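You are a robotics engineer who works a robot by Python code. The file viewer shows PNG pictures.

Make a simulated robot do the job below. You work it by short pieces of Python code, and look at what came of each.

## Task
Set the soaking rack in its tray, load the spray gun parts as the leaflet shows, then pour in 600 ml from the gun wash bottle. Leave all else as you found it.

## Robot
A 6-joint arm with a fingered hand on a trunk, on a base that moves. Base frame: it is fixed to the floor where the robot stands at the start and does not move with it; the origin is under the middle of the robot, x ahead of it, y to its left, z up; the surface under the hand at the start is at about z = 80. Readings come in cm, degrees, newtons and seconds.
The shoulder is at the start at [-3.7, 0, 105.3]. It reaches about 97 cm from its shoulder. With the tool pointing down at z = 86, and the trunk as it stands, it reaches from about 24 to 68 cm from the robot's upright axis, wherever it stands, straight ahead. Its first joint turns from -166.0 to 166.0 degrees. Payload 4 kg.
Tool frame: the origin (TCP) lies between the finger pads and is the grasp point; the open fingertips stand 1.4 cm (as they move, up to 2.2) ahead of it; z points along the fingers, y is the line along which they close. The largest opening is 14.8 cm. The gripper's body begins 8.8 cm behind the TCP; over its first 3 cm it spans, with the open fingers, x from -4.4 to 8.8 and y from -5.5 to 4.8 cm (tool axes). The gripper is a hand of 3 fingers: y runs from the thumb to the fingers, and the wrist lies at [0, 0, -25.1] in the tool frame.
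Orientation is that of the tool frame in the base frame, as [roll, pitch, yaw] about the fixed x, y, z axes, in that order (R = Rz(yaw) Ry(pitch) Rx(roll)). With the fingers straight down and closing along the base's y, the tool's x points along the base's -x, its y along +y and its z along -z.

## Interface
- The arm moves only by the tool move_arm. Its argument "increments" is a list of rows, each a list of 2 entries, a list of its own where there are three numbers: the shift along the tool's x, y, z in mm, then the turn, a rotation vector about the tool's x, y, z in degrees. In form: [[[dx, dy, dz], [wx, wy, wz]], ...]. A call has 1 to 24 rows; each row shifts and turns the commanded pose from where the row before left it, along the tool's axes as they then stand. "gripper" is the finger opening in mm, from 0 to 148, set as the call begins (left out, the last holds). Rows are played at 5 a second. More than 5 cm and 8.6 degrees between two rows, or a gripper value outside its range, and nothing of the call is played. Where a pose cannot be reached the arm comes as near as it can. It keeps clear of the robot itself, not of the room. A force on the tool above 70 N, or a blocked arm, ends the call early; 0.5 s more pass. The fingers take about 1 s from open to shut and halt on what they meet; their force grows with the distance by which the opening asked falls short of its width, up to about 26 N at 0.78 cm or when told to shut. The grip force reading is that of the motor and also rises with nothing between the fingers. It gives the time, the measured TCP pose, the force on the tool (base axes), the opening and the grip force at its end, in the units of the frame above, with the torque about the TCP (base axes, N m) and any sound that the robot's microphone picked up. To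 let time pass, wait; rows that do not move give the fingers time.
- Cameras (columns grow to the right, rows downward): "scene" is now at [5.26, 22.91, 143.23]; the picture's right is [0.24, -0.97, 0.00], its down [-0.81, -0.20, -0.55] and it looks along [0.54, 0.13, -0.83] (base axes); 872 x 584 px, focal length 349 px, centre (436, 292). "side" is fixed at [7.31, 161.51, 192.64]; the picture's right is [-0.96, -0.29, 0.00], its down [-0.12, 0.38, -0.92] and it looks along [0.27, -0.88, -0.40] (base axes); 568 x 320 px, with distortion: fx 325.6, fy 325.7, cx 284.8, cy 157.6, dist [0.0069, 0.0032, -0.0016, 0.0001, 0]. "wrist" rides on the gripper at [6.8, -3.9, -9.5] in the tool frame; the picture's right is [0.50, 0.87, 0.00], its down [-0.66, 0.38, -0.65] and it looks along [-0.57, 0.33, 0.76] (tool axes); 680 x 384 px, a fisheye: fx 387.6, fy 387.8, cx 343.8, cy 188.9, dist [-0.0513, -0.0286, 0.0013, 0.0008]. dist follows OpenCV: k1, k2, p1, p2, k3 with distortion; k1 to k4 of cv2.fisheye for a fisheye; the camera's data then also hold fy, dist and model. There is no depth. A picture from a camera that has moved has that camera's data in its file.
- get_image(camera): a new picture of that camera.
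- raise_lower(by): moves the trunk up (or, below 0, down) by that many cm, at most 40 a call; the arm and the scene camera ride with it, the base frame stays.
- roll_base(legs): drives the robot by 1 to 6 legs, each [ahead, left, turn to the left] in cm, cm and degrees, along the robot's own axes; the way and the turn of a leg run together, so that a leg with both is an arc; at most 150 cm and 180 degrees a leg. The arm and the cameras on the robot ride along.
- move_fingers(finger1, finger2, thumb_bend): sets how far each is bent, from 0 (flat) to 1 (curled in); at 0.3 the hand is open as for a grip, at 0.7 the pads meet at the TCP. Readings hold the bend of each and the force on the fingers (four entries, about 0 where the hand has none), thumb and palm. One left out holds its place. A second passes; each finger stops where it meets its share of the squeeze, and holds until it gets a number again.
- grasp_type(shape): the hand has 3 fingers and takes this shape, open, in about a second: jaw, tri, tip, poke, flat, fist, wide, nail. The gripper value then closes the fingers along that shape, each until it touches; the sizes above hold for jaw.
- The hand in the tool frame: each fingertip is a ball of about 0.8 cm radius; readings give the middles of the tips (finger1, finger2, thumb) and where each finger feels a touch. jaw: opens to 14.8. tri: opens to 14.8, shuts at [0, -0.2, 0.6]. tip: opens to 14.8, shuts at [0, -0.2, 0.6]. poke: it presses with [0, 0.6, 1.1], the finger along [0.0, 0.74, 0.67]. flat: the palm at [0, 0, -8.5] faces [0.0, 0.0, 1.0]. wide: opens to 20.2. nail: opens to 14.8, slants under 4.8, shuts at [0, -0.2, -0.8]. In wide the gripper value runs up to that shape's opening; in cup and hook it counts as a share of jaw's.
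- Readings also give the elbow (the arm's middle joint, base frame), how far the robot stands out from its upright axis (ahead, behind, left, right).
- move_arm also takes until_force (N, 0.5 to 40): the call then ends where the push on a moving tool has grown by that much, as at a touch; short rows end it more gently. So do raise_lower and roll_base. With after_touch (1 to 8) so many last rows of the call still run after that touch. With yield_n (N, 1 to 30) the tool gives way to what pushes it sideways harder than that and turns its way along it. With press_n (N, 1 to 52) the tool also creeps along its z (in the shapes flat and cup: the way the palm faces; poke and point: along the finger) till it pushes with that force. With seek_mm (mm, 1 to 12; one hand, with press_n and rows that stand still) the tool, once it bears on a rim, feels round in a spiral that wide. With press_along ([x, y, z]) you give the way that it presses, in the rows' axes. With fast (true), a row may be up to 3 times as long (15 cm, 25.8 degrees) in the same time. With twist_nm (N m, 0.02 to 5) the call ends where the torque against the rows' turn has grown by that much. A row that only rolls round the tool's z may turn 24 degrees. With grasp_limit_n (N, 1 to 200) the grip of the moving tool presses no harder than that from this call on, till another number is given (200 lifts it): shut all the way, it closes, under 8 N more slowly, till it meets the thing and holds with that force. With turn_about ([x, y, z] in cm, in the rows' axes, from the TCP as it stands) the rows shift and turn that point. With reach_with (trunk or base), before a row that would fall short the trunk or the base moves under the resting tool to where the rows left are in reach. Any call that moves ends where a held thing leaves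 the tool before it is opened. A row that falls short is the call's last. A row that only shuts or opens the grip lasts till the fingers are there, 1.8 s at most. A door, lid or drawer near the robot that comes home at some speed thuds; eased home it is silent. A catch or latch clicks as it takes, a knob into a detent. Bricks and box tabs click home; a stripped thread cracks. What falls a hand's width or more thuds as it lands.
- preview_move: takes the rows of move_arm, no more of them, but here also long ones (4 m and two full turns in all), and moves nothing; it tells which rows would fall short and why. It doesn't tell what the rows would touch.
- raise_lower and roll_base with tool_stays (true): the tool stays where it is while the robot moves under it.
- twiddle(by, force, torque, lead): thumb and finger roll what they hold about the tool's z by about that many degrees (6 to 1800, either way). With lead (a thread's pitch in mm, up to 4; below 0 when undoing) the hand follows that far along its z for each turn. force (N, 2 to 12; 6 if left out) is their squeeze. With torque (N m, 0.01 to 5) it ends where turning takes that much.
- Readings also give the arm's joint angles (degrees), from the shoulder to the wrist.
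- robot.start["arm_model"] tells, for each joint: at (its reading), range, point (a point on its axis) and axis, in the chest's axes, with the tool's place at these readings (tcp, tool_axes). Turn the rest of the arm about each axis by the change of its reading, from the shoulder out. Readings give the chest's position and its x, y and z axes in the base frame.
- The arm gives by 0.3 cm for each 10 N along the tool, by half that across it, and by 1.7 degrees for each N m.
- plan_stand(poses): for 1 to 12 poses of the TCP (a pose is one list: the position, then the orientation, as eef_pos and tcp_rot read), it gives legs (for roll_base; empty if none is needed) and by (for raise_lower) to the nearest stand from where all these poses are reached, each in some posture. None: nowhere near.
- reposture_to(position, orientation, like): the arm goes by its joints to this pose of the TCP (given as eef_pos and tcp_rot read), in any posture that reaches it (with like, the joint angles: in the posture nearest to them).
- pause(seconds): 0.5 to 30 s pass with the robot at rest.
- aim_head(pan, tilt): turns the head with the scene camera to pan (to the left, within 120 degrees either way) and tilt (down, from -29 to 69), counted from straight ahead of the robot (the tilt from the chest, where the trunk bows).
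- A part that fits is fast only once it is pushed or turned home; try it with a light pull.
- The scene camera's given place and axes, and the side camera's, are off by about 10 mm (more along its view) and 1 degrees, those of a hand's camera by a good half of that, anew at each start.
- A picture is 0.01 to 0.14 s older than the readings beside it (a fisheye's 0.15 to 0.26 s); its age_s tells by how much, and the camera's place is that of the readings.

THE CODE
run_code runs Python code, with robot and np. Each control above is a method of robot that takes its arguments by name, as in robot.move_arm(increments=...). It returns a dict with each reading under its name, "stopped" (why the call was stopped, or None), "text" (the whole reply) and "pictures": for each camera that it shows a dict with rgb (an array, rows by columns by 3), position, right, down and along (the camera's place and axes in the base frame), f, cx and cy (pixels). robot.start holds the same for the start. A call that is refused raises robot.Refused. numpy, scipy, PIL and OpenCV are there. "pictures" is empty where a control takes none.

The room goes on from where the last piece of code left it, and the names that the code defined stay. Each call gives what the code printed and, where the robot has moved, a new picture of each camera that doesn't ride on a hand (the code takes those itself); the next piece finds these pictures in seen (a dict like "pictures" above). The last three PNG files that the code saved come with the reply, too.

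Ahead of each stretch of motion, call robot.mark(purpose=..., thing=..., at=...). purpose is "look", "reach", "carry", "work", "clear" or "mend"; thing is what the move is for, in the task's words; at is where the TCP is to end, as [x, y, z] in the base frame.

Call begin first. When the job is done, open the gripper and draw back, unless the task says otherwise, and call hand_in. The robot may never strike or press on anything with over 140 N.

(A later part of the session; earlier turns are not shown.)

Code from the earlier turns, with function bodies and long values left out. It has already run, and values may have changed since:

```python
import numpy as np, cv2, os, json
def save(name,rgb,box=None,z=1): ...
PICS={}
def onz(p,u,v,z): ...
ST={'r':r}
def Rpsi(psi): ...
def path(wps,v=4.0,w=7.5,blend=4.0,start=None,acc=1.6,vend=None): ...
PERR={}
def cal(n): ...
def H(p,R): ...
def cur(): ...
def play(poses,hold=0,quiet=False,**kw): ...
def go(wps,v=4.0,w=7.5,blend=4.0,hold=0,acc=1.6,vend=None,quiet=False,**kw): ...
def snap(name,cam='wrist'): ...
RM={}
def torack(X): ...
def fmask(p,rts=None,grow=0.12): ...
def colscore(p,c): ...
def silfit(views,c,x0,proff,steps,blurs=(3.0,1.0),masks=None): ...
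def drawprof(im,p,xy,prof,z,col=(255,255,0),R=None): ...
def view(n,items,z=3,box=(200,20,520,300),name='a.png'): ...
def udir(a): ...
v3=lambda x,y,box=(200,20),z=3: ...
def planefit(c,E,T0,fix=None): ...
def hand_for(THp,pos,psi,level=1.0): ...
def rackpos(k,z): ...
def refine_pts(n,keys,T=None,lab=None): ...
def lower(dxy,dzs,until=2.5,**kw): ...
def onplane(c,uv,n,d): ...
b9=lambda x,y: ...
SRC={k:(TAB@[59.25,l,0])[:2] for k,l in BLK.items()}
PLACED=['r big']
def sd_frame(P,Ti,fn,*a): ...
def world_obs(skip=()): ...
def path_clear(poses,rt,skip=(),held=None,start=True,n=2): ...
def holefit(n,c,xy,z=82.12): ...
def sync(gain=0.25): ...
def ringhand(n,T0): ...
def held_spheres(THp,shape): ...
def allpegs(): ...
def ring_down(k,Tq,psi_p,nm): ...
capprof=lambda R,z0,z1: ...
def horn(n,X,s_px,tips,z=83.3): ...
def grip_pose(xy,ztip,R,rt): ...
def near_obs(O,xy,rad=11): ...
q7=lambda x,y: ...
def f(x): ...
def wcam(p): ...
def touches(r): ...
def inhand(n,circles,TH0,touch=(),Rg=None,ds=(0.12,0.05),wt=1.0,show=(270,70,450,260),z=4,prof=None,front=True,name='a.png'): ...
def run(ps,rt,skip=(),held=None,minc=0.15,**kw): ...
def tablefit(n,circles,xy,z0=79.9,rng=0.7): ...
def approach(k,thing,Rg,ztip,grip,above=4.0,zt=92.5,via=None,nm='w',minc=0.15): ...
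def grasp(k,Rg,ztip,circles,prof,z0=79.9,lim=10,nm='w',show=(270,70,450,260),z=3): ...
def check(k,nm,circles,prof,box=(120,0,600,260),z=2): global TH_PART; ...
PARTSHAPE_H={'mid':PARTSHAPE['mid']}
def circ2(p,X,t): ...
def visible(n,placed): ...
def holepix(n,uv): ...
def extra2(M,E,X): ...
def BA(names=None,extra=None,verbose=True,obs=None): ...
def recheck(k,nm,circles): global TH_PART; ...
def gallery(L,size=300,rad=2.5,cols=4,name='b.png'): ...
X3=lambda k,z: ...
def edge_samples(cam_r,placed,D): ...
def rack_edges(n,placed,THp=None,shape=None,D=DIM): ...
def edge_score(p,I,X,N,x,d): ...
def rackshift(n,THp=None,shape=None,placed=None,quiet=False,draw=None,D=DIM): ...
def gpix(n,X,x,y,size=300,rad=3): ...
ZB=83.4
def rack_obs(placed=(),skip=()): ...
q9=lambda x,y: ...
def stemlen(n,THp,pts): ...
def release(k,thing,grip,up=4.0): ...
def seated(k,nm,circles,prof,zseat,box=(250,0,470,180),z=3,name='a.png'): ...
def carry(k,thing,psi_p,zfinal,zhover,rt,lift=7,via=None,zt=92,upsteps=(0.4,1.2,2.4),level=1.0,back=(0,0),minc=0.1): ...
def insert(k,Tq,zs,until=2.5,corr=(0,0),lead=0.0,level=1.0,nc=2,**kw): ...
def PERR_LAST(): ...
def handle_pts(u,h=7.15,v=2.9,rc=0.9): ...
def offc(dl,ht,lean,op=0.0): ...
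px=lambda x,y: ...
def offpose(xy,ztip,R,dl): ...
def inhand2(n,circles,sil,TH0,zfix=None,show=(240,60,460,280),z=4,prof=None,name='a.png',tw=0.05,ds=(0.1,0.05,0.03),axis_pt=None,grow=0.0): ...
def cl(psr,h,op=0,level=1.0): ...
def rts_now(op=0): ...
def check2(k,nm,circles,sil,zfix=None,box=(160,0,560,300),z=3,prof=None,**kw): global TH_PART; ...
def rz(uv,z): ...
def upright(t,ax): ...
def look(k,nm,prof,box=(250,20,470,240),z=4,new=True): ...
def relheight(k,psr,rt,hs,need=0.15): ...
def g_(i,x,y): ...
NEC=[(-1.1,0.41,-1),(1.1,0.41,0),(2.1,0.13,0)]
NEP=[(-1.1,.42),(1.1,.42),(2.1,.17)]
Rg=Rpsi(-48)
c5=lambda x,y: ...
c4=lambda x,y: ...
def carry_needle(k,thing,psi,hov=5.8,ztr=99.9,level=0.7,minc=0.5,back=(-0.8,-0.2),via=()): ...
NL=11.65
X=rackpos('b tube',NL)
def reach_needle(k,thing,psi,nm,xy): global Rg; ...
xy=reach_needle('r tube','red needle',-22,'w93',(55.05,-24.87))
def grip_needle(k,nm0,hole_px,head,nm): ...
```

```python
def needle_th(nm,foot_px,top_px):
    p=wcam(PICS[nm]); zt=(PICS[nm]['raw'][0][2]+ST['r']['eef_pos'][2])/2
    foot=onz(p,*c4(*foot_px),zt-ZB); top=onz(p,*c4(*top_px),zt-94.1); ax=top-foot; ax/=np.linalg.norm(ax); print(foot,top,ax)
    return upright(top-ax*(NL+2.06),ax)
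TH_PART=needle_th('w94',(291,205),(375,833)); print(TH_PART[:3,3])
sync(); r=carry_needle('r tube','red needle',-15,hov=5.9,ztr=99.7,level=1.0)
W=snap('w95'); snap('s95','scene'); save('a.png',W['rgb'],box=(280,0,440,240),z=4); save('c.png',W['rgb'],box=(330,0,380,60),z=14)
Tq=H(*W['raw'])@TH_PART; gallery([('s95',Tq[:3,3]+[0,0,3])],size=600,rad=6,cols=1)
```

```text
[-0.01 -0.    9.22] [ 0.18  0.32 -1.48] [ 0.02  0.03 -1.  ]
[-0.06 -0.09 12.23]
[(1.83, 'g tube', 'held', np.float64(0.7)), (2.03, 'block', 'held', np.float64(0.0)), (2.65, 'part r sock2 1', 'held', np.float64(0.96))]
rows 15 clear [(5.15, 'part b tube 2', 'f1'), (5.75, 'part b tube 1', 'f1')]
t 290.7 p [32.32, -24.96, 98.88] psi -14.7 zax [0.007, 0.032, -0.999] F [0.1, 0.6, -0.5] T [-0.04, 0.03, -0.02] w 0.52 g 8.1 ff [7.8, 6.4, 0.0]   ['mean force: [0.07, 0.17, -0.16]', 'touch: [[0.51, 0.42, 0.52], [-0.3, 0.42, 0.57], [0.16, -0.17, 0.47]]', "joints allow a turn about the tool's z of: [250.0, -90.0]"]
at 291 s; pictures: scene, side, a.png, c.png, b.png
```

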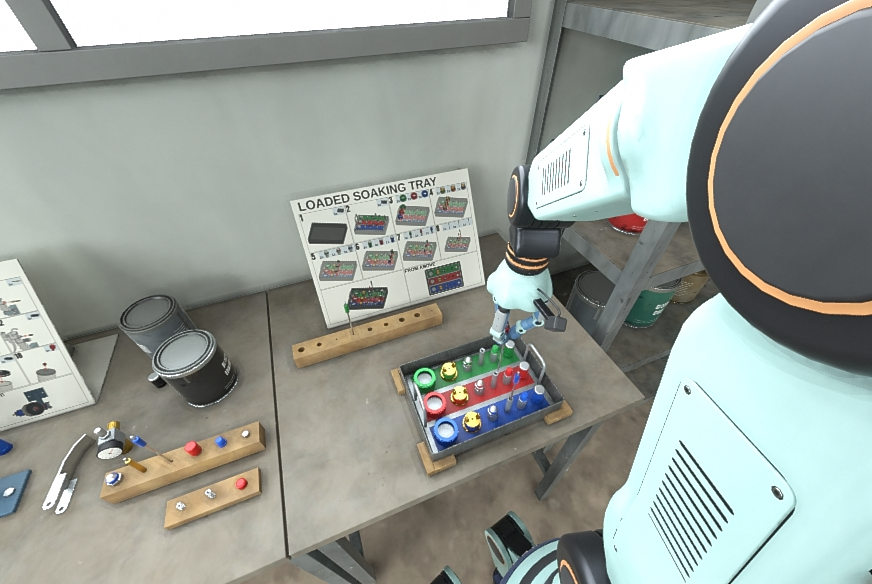

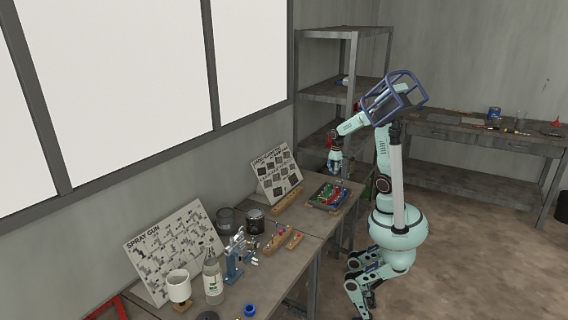

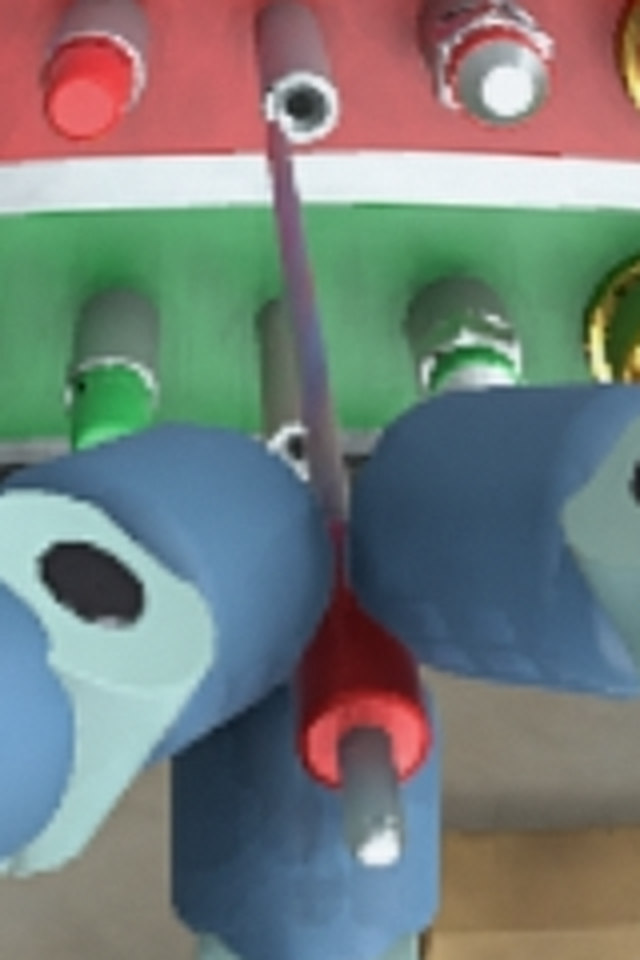

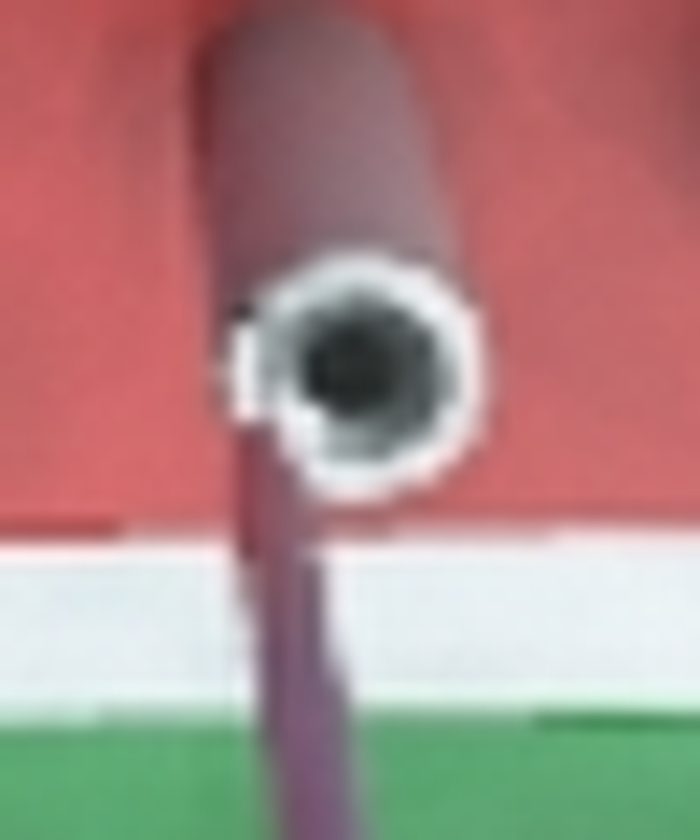

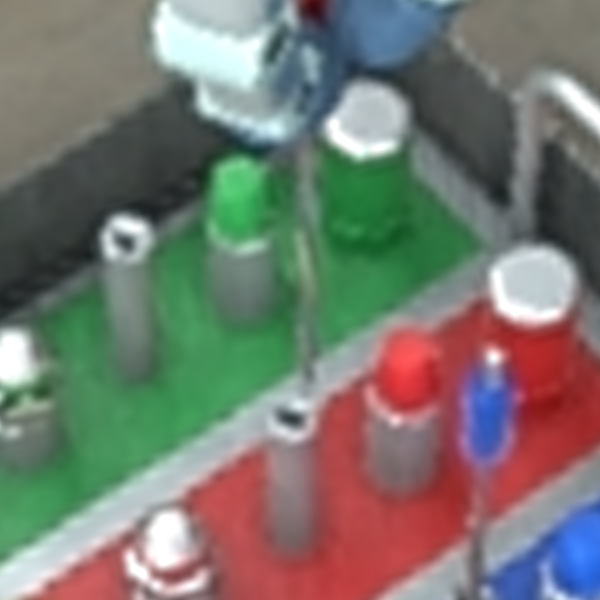

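```python
def needle_fix(k,nm,tip_px,top_px,mouth_px):
    global TH_PART
    p=wcam(PICS[nm]); ztop=(TH_PART@[0,0,NL+2.06,1])[2]; top=onz(p,*top_px,ztop); tip=onz(p,*tip_px,TH_PART[2,3]); print('tip',tip,'top',top)
    TH_PART=upright(tip,top-tip); e=rackshift(nm,TH_PART,PARTSHAPE_H['tube']); Th=H(PICS[nm]['raw'][0]+e,PICS[nm]['raw'][1])
    m=(np.linalg.inv(Th)@[*rackpos(k,4.96),1])[:3]; m2=onz(p,*mouth_px,m[2]); print('mouth model',m,'seen',m2)
    Th[:3,3]-=Th[:3,:3]@(m2-m); PERR[nm][:3]-=Th[:3,:3]@(m2-m)
    Tq=Th@TH_PART; print('point at',torack(Tq[:3,3]),RM[k],'axis',np.round(Tq[:3,2],3).tolist()); return Tq
Tq=needle_fix('r tube','w95',(347.7,29.5),c4(379,842),(354.9,26.3))
zb=insert('r tube',Tq,[5.8,5.65,5.5,5.4],until=2.0,level=1.0,hold=1)
W=snap('w96'); save('c.png',W['rgb'],box=(330,0,380,60),z=14)
```

```text
tip [ 0.03 -0.27 12.23] top [ 0.12  0.38 -1.48]
w95 rack shift [-0.04 -0.03  0.04 -0.06] mean score 5.3 n 206
mouth model [ 0.15  0.11 13.09] seen [ 0.17  0.13 13.09]
point at [ 3.69 -0.07  5.81] [3.25 0.   4.96] axis [0.02, 0.006, 1.0]
t 291.9 p [32.21, -24.6, 98.43] psi -14.7 zax [0.032, 0.042, -0.999] F [-0.8, 0.5, -0.3] T [-0.03, -0.02, 0.01] w 0.53 g 8.0 ff [8.1, 6.6, 0.0]   ['touch: [[0.49, 0.35, 0.49], [-0.22, 0.44, 0.53], [0.05, -0.16, 0.52]]', "joints allow a turn about the tool's z of: [250.0, -90.0]"]
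part origin now 5.40
at 292 s; pictures: scene, side, c.png
```

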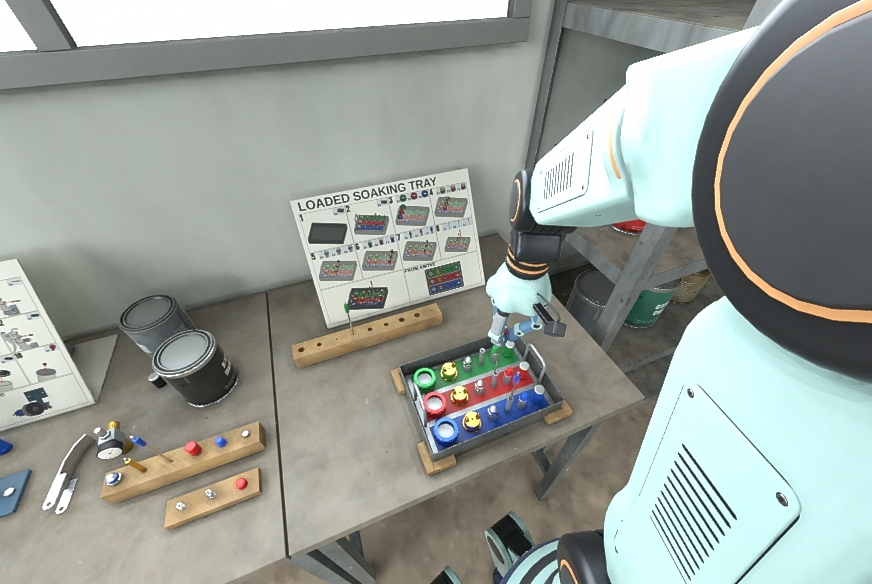

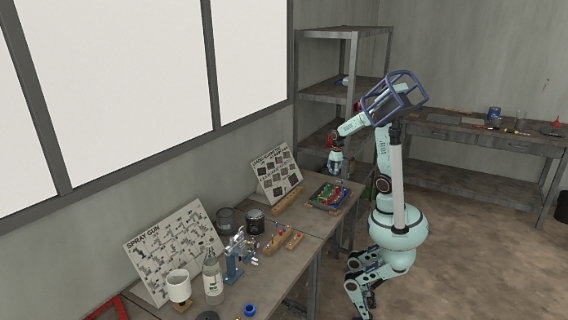

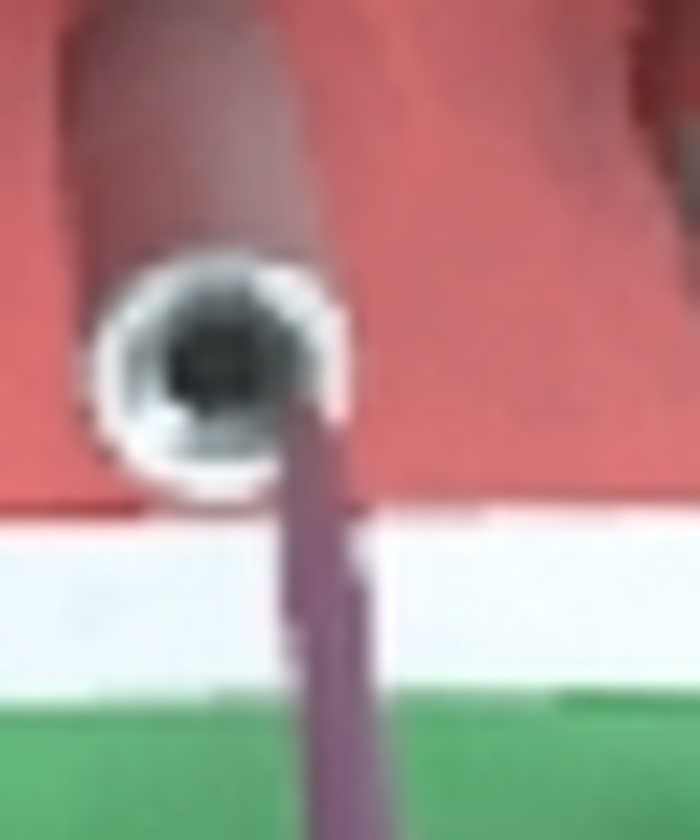

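```python
W=snap('w97'); save('c.png',np.hstack([PICS[n]['rgb'][0:60,330:380] for n in ('w95','w96','w97')]),z=9)
save('b.png',np.hstack([PICS[n]['rgb'][120:240,335:410] for n in ('w94','w95','w96','w97')]),z=5)
```

```text
at 292 s; pictures: c.png, b.png
```

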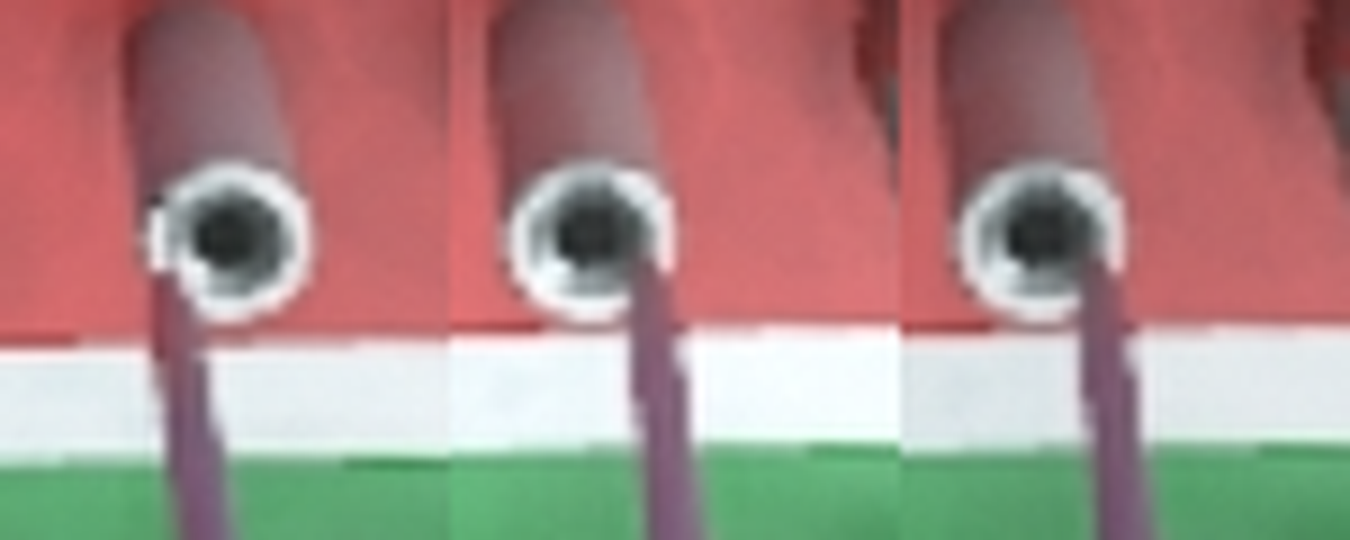

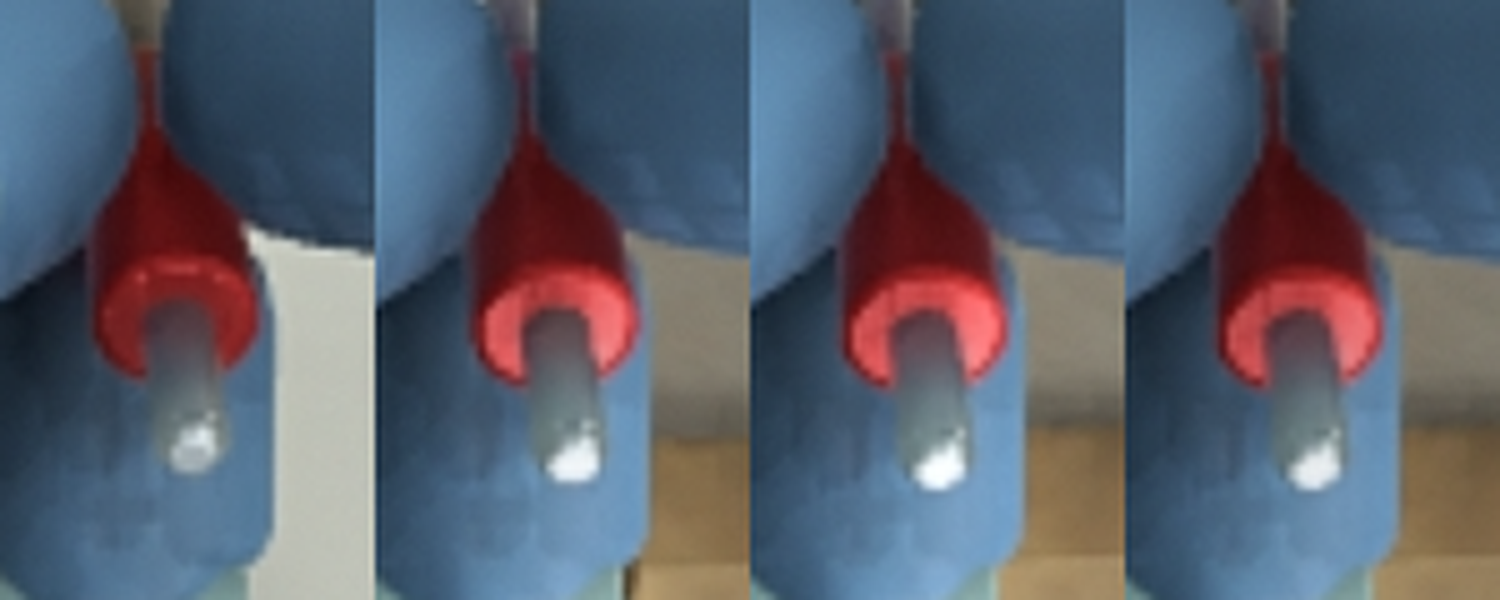

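```python
Tq=needle_fix('r tube','w97',(350.9,28.2),(335+(1311-1125)/5-.5,120+463/5-.5),(345.4,26.0))
zb=insert('r tube',Tq,[5.3,5.2,5.05,4.85,4.6,4.2,3.7,3.2,2.7,2.2,1.7,1.25,0.85,0.5],until=2.0,level=0.0)
W=snap('w98'); save('a.png',W['rgb'],box=(280,0,440,240),z=4)
```

```text
tip [ 0.18 -0.15 12.23] top [ 0.03  0.37 -1.47]
w97 rack shift [ 0.04 -0.06  0.03 -0.04] mean score 5.0 n 213
mouth model [-0.04 -0.41 12.8 ] seen [-0.01 -0.39 12.8 ]
point at [ 2.98 -0.05  5.55] [3.25 0.   4.96] axis [0.004, -0.023, 1.0]
t 295.1 p [32.31, -24.8, 93.5] psi -14.7 zax [0.031, 0.043, -0.999] F [0.0, -0.5, -0.4] T [-0.02, -0.01, 0.01] w 0.54 g 7.6 ff [8.0, 7.1, 0.1]   ['touch: [[0.45, 0.4, 0.58], [-0.28, 0.4, 0.47], [0.01, -0.09, 0.56]]', "joints allow a turn about the tool's z of: [250.0, -90.0]"]
part origin now 0.50
at 295 s; pictures: scene, side, a.png
```

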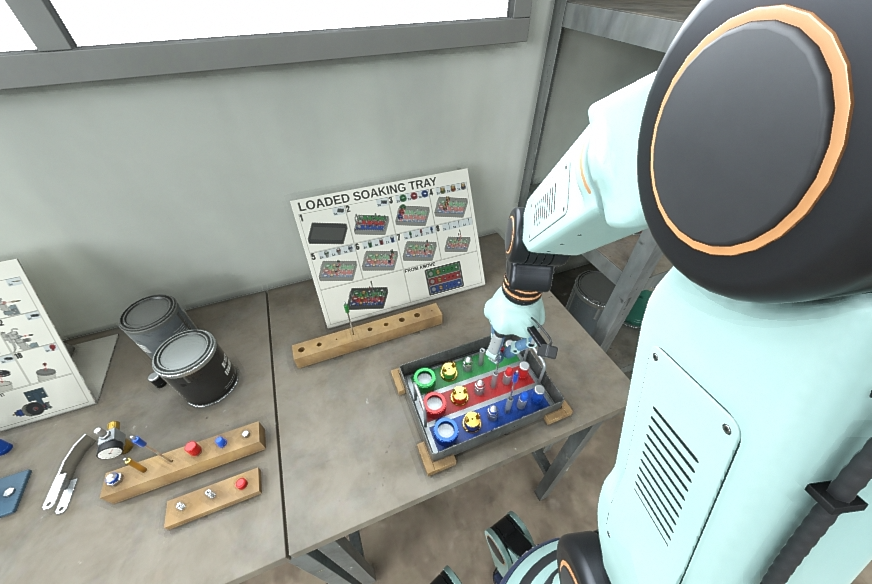

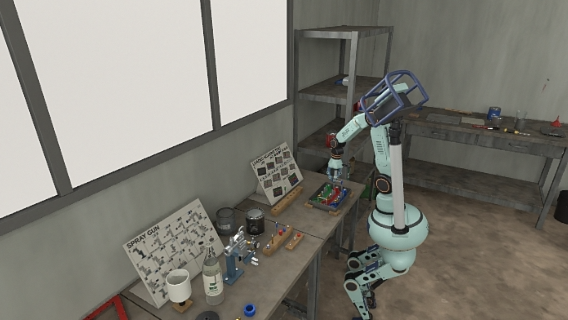

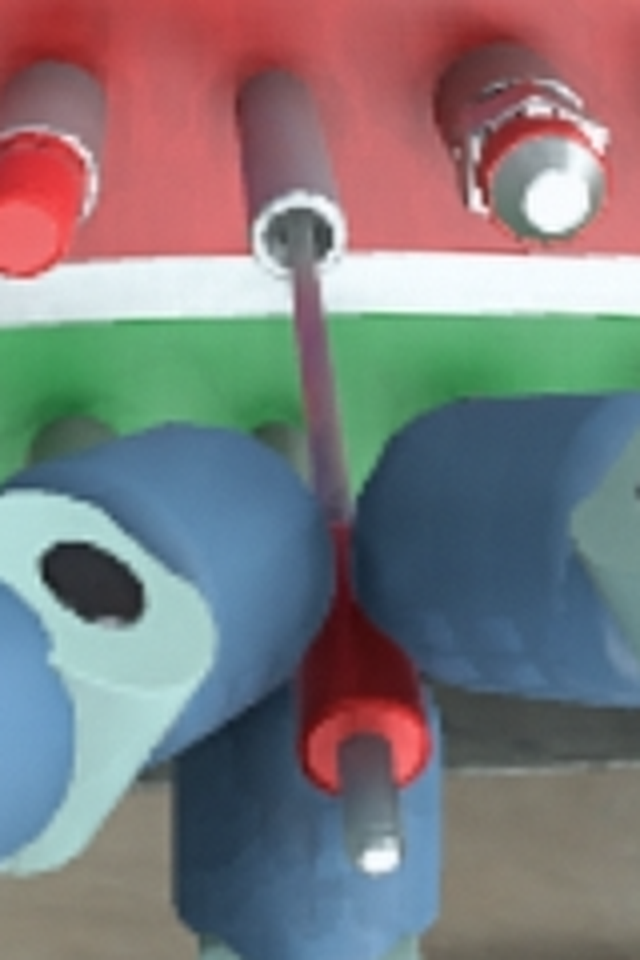

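```python
r=release('r tube','red needle',24,up=4.0); PLACED.append('r tube')
W=snap('w99'); snap('s99','scene'); rackshift('w99')
X=rackpos('r tube',NL); view('w99',[(X,NEP,(255,255,0),np.eye(3))],box=(280,0,420,180),z=4,name='c.png')
xy=reach_needle('g tube','green needle',-15,'w100',(59.25,-6.42))
```

```text
t 297.6 p [32.23, -24.81, 97.38] psi -14.7 zax [0.032, 0.042, -0.999] F [0.0, -0.7, 0.3] T [-0.04, 0.02, 0.01] w 2.61 g 0.0 ff [0.0, 0.0, 0.1]   ['mean force: [-0.38, 0.24, 0.17]', "joints allow a turn about the tool's z of: [250.0, -90.0]"]
w99 rack shift [-0.12 -0.13 -0.04 -0.01] mean score 5.2 n 221
rows 12 clear [(1.12, 'src g tube 2', 'th'), (1.41, 'src g tube 1', 'th')]
t 300.5 p [59.03, -6.32, 95.61] psi -14.7 zax [-0.0, -0.0, -1.0] F [-0.3, 0.2, -0.2] T [-0.01, 0.03, 0.0] w 2.61 g 0.0 ff [0.1, 0.0, 0.0]   ['mean force: [0.14, -0.21, 0.11]', "joints allow a turn about the tool's z of: [210.0, -130.0]"]
[59.22 -6.37 95.51]
found at [59.18 -6.33] moved [-0.06  0.13] score 5.8
at 301 s; pictures: scene, side, c.png, a.png
```

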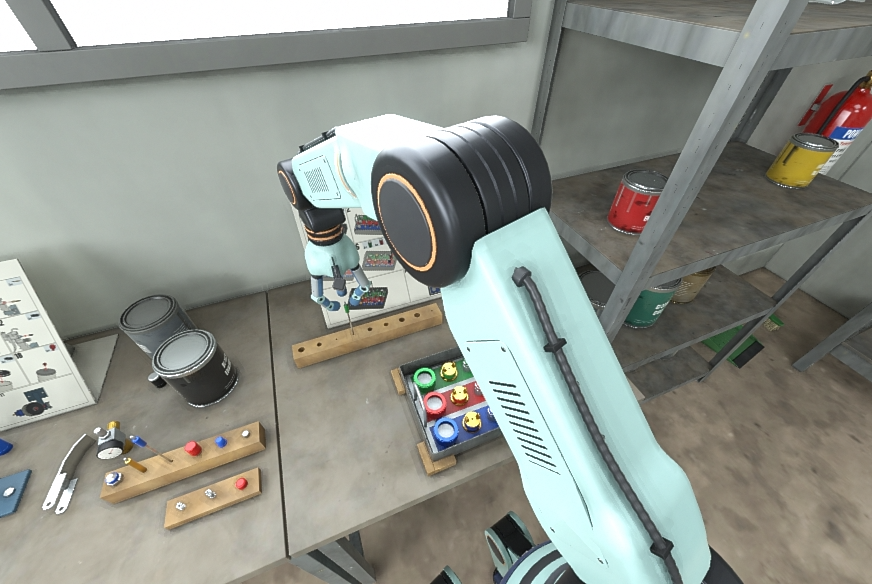

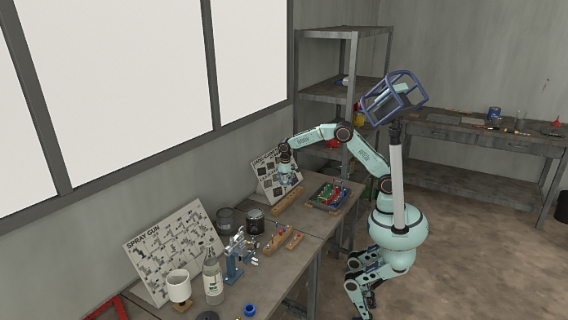

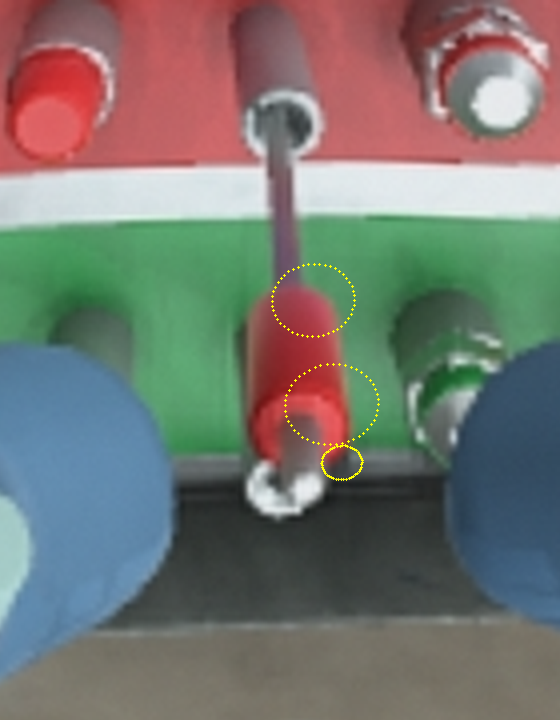

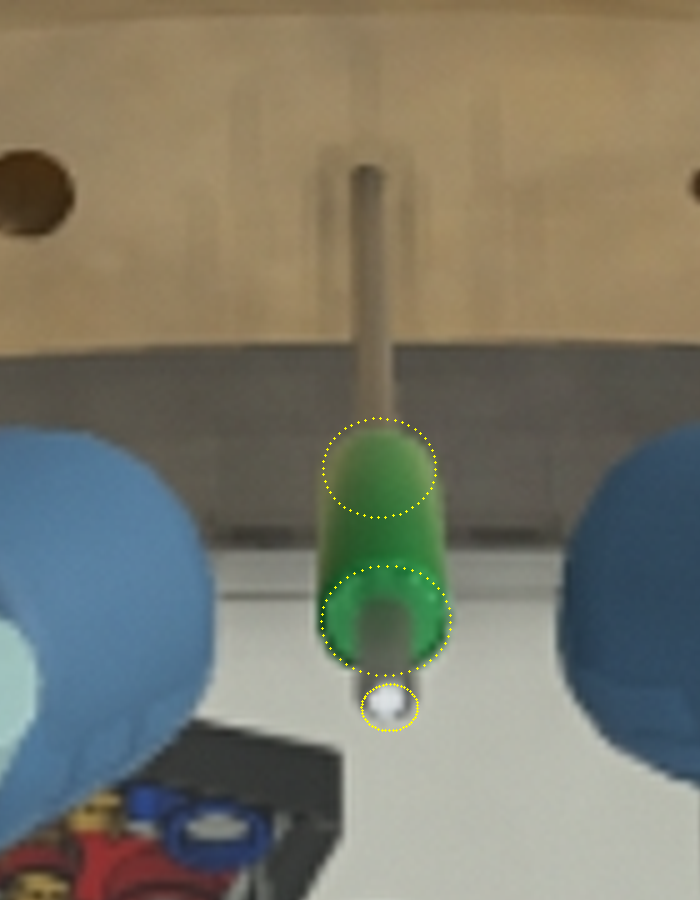

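```python
ho=onz(cal('w100'),*c5(367,181),ZB)[:2]; print(ho,xy)
xy=0.3*ho+0.7*xy; SRC['g tube']=xy; sync(); pg,_=grip_pose(xy,92.0,Rg,2); p,R=cur()
r=go([(pg+[0,0,(p[2]-pg[2])*.7],Rg),(pg,Rg)],v=1.5,acc=0.8,vend=0.6,blend=0.5)
r=play([cur()],hold=2,gripper=0,grasp_limit_n=8); W=snap('w101'); print(r['fingertips'],r['finger forces'],W['raw'][0])
save('a.png',W['rgb'],box=(280,0,440,240),z=4)
```

```text
[59.39 -6.36] [59.18 -6.33]
t 301.7 p [59.21, -6.41, 92.66] psi -14.7 zax [-0.0, -0.0, -1.0] F [-0.1, 0.7, -0.4] T [0.0, -0.02, -0.04] w 2.61 g 0.1 ff [0.0, 0.0, 0.0]   ["joints allow a turn about the tool's z of: [210.0, -130.0]"]
t 303.5 p [59.21, -6.42, 92.7] psi -14.7 zax [-0.0, -0.0, -1.0] F [-0.3, 0.2, 0.9] T [0.03, 0.04, 0.01] w 0.4 g 8.3 ff [7.9, 7.0, 0.0]   ['mean force: [0.05, 0.1, 0.05]', 'touch: [[0.64, 0.27, 0.56], [-0.2, 0.24, 0.58], [0.09, -0.35, 0.54]]', "joints allow a turn about the tool's z of: [210.0, -130.0]"]
[[0.98, 0.6, 0.58], [-0.81, 0.44, 0.62], [-0.02, -0.93, 0.67]] [7.9, 7.0, 0.0, 0.1, 7.3, 0.0] [59.2  -6.51 92.58]
at 304 s; pictures: scene, side, a.png
```

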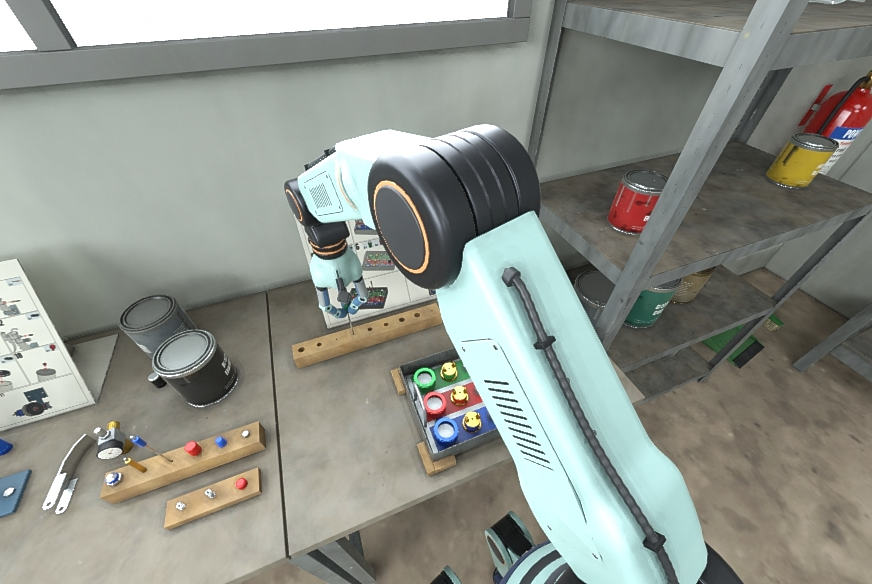

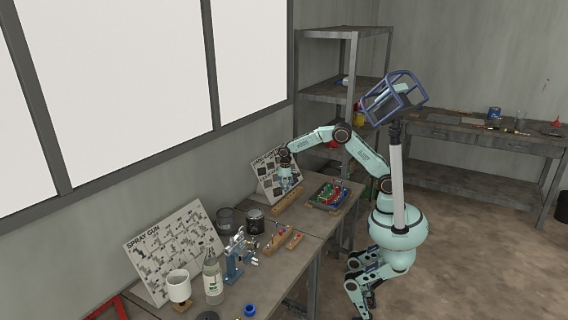

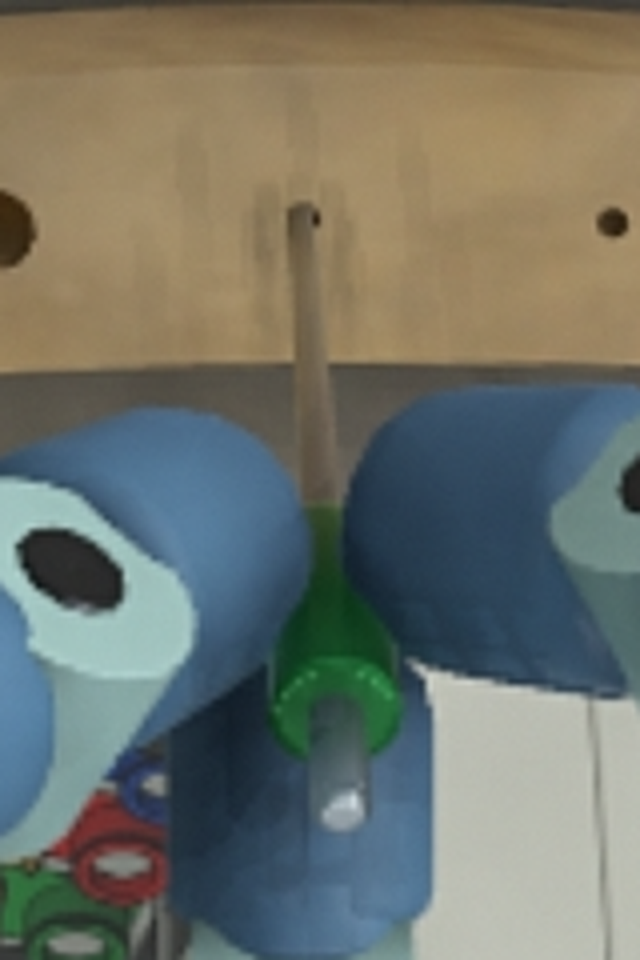

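```python
TH_PART=needle_th('w101',(302,217),(342,806)); print(TH_PART[:3,3])
sync(); r=carry_needle('g tube','green needle',-15,hov=5.9,ztr=99.6,level=0.6)
W=snap('w102'); snap('s102','scene'); save('a.png',W['rgb'],box=(280,0,440,240),z=4); save('c.png',W['rgb'],box=(330,0,380,60),z=14)
Tq=H(*W['raw'])@TH_PART; gallery([('s102',Tq[:3,3]+[0,0,3])],size=600,rad=6,cols=1)
```

```text
[-0.09  0.2   9.24] [ 0.26  0.03 -1.46] [ 0.03 -0.02 -1.  ]
[-0.18  0.24 12.24]
[(2.13, 'block', 'held', np.float64(0.0)), (2.65, 'part g sock2 1', 'held', np.float64(0.97)), (2.8, 'wall+v', 'held', np.float64(0.75))]
rows 16 clear [(5.15, 'part r tube 2', 'f1'), (5.75, 'part r tube 1', 'f1')]
t 307.2 p [37.9, -26.07, 99.04] psi -15.3 zax [-0.023, 0.001, -1.0] F [-0.2, 0.5, -0.2] T [-0.01, -0.03, -0.03] w 0.4 g 7.3 ff [7.9, 6.8, 0.1]   ['mean force: [-0.26, -0.39, 0.1]', 'touch: [[0.63, 0.33, 0.61], [-0.18, 0.26, 0.61], [0.08, -0.32, 0.63]]', "joints allow a turn about the tool's z of: [240.0, -90.0]"]
at 307 s; pictures: scene, side, a.png, c.png, b.png
```

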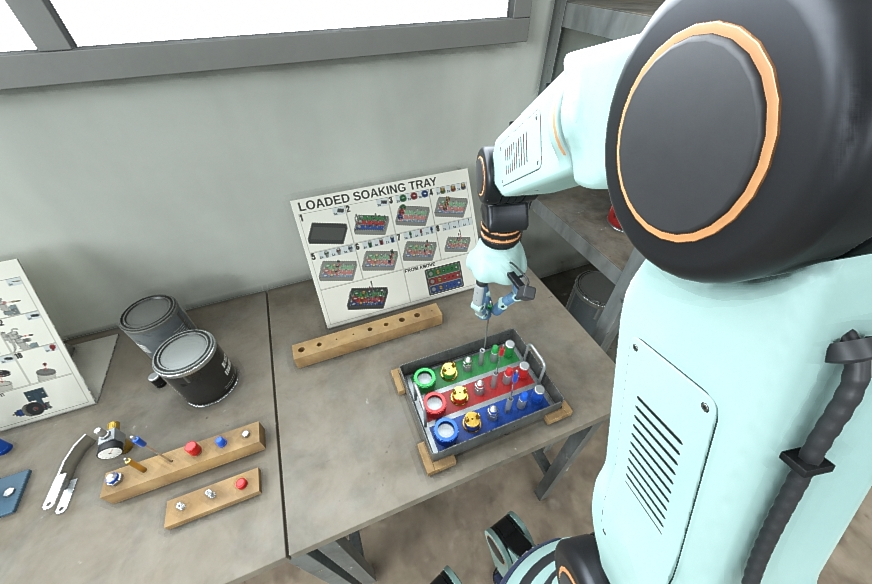

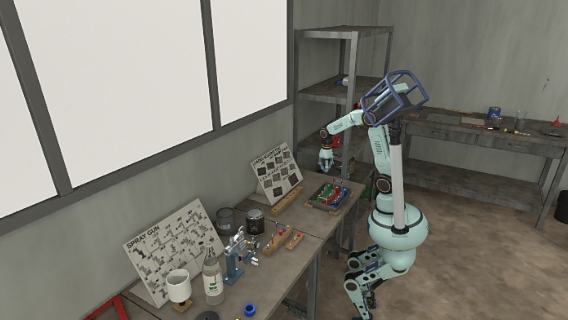

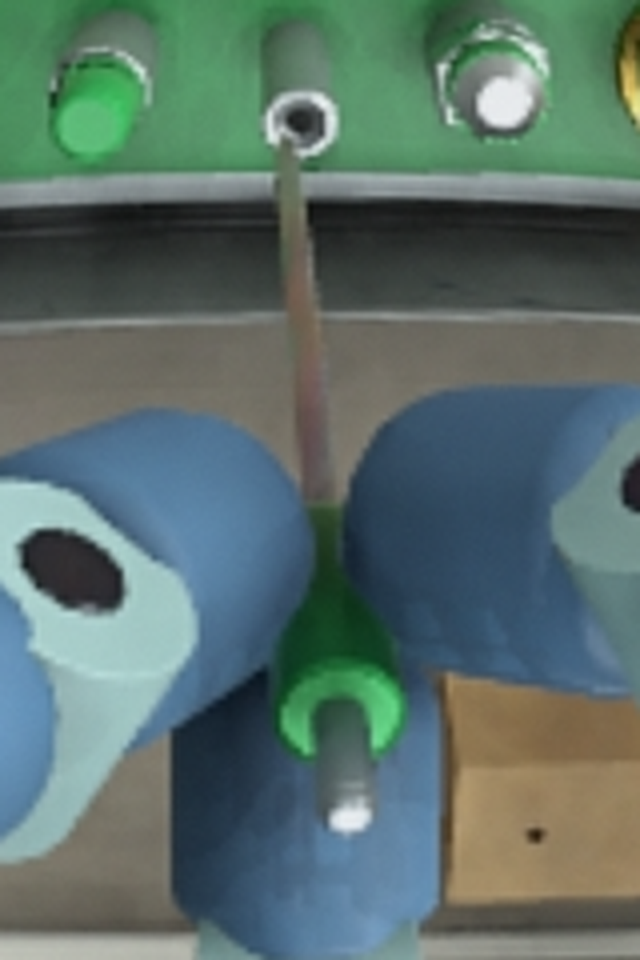

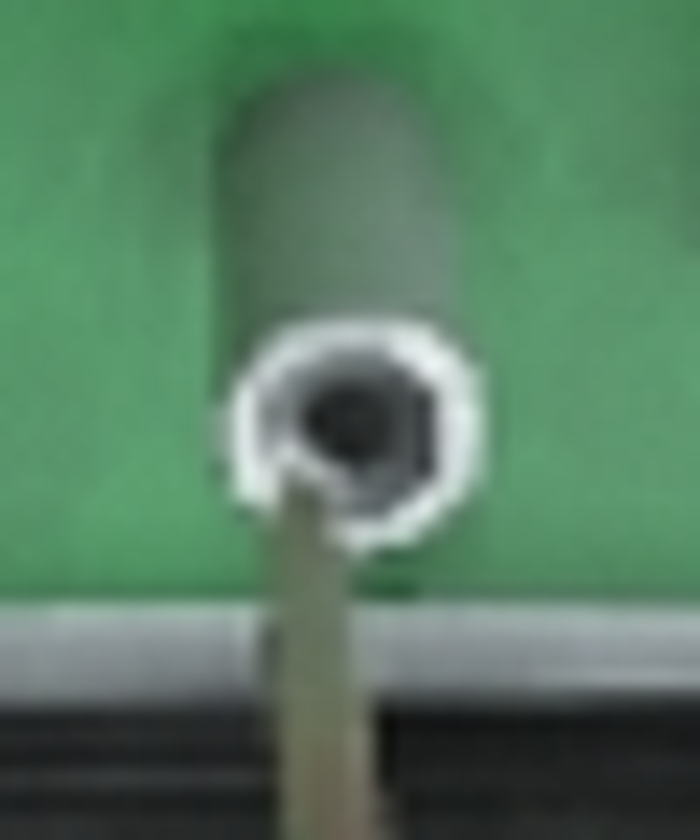

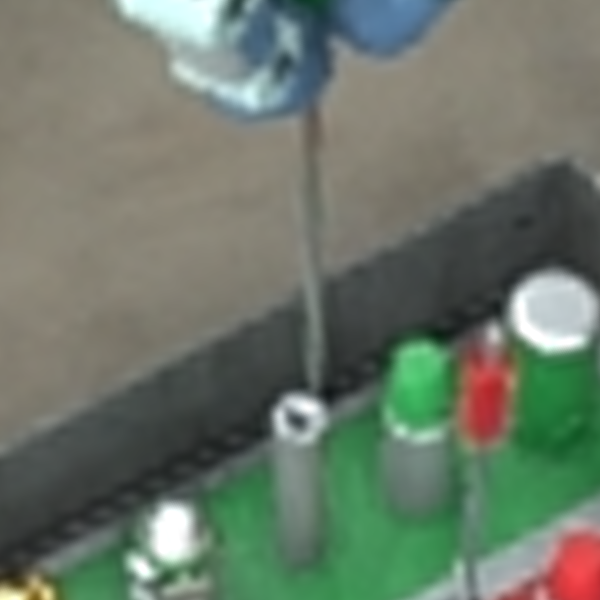

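```python
Tq=needle_fix('g tube','w102',(350.8,33.4),c4(349,811),(354.9,30.4))
off=torack(Tq[:3,3])[:2]-RM['g tube'][:2]
zb=insert('g tube',Tq,[5.75,5.5,5.25,5.0,4.7,4.3,3.8,3.3,2.8,2.3,1.8,1.3,0.85,0.5],until=2.0,level=0.0,corr=off*0.15)
W=snap('w103'); save('a.png',W['rgb'],box=(280,0,440,240),z=4)
```

```text
tip [-0.1   0.   12.24] top [ 0.24  0.09 -1.46]
w102 rack shift [ 0.06 -0.11  0.05  0.05] mean score 4.2 n 106
mouth model [-0.14  0.28 13.38] seen [-0.13  0.31 13.38]
point at [3.49 5.66 6.1 ] [3.25 5.81 4.96] axis [0.011, 0.02, 1.0]
t 310.3 p [38.17, -25.77, 93.29] psi -15.3 zax [-0.023, 0.001, -1.0] F [-0.3, -0.3, 1.1] T [-0.02, 0.0, 0.0] w 0.55 g 7.5 ff [8.0, 7.0, 0.0]   ['touch: [[0.64, 0.25, 0.5], [-0.15, 0.25, 0.56], [0.13, -0.37, 0.56]]', "joints allow a turn about the tool's z of: [240.0, -100.0]"]
part origin now 0.50
at 310 s; pictures: scene, side, a.png
```

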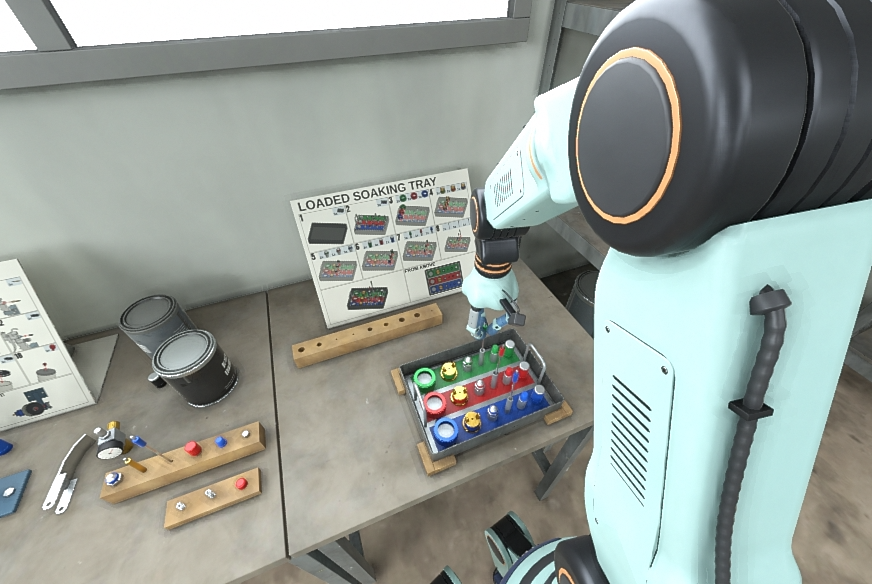

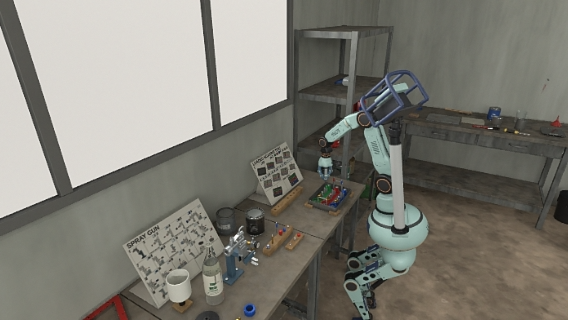

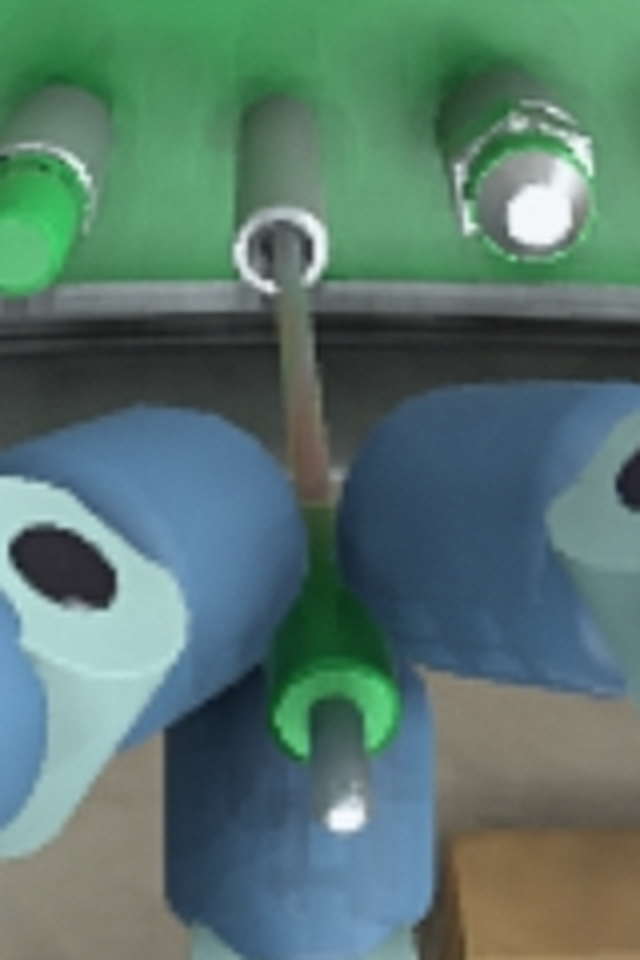

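```python
r=release('g tube','green needle',24,up=4.4); PLACED.append('g tube')
W=snap('w104'); snap('s104','scene'); snap('d104','side'); rackshift('w104')
X=rackpos('g tube',NL); view('w104',[(X,NEP,(255,255,0),np.eye(3))],box=(280,0,420,180),z=4,name='c.png')
save('a.png',PICS['s104']['rgb'],box=(385,310,585,480),z=6)
save('b.png',PICS['d104']['rgb'],box=(110,190,330,320),z=6)
```

```text
t 312.9 p [38.09, -25.83, 97.61] psi -15.3 zax [-0.023, 0.001, -1.0] F [-0.3, -0.2, -0.9] T [0.0, -0.02, -0.01] w 2.43 g 0.0 ff [0.1, 0.1, 0.1]   ['mean force: [-0.18, 0.27, -0.04]', "joints allow a turn about the tool's z of: [240.0, -100.0]"]
w104 rack shift [-0.08 -0.13  0.05 -0.03] mean score 3.9 n 107
at 313 s; pictures: scene, side, c.png, a.png, b.png
```

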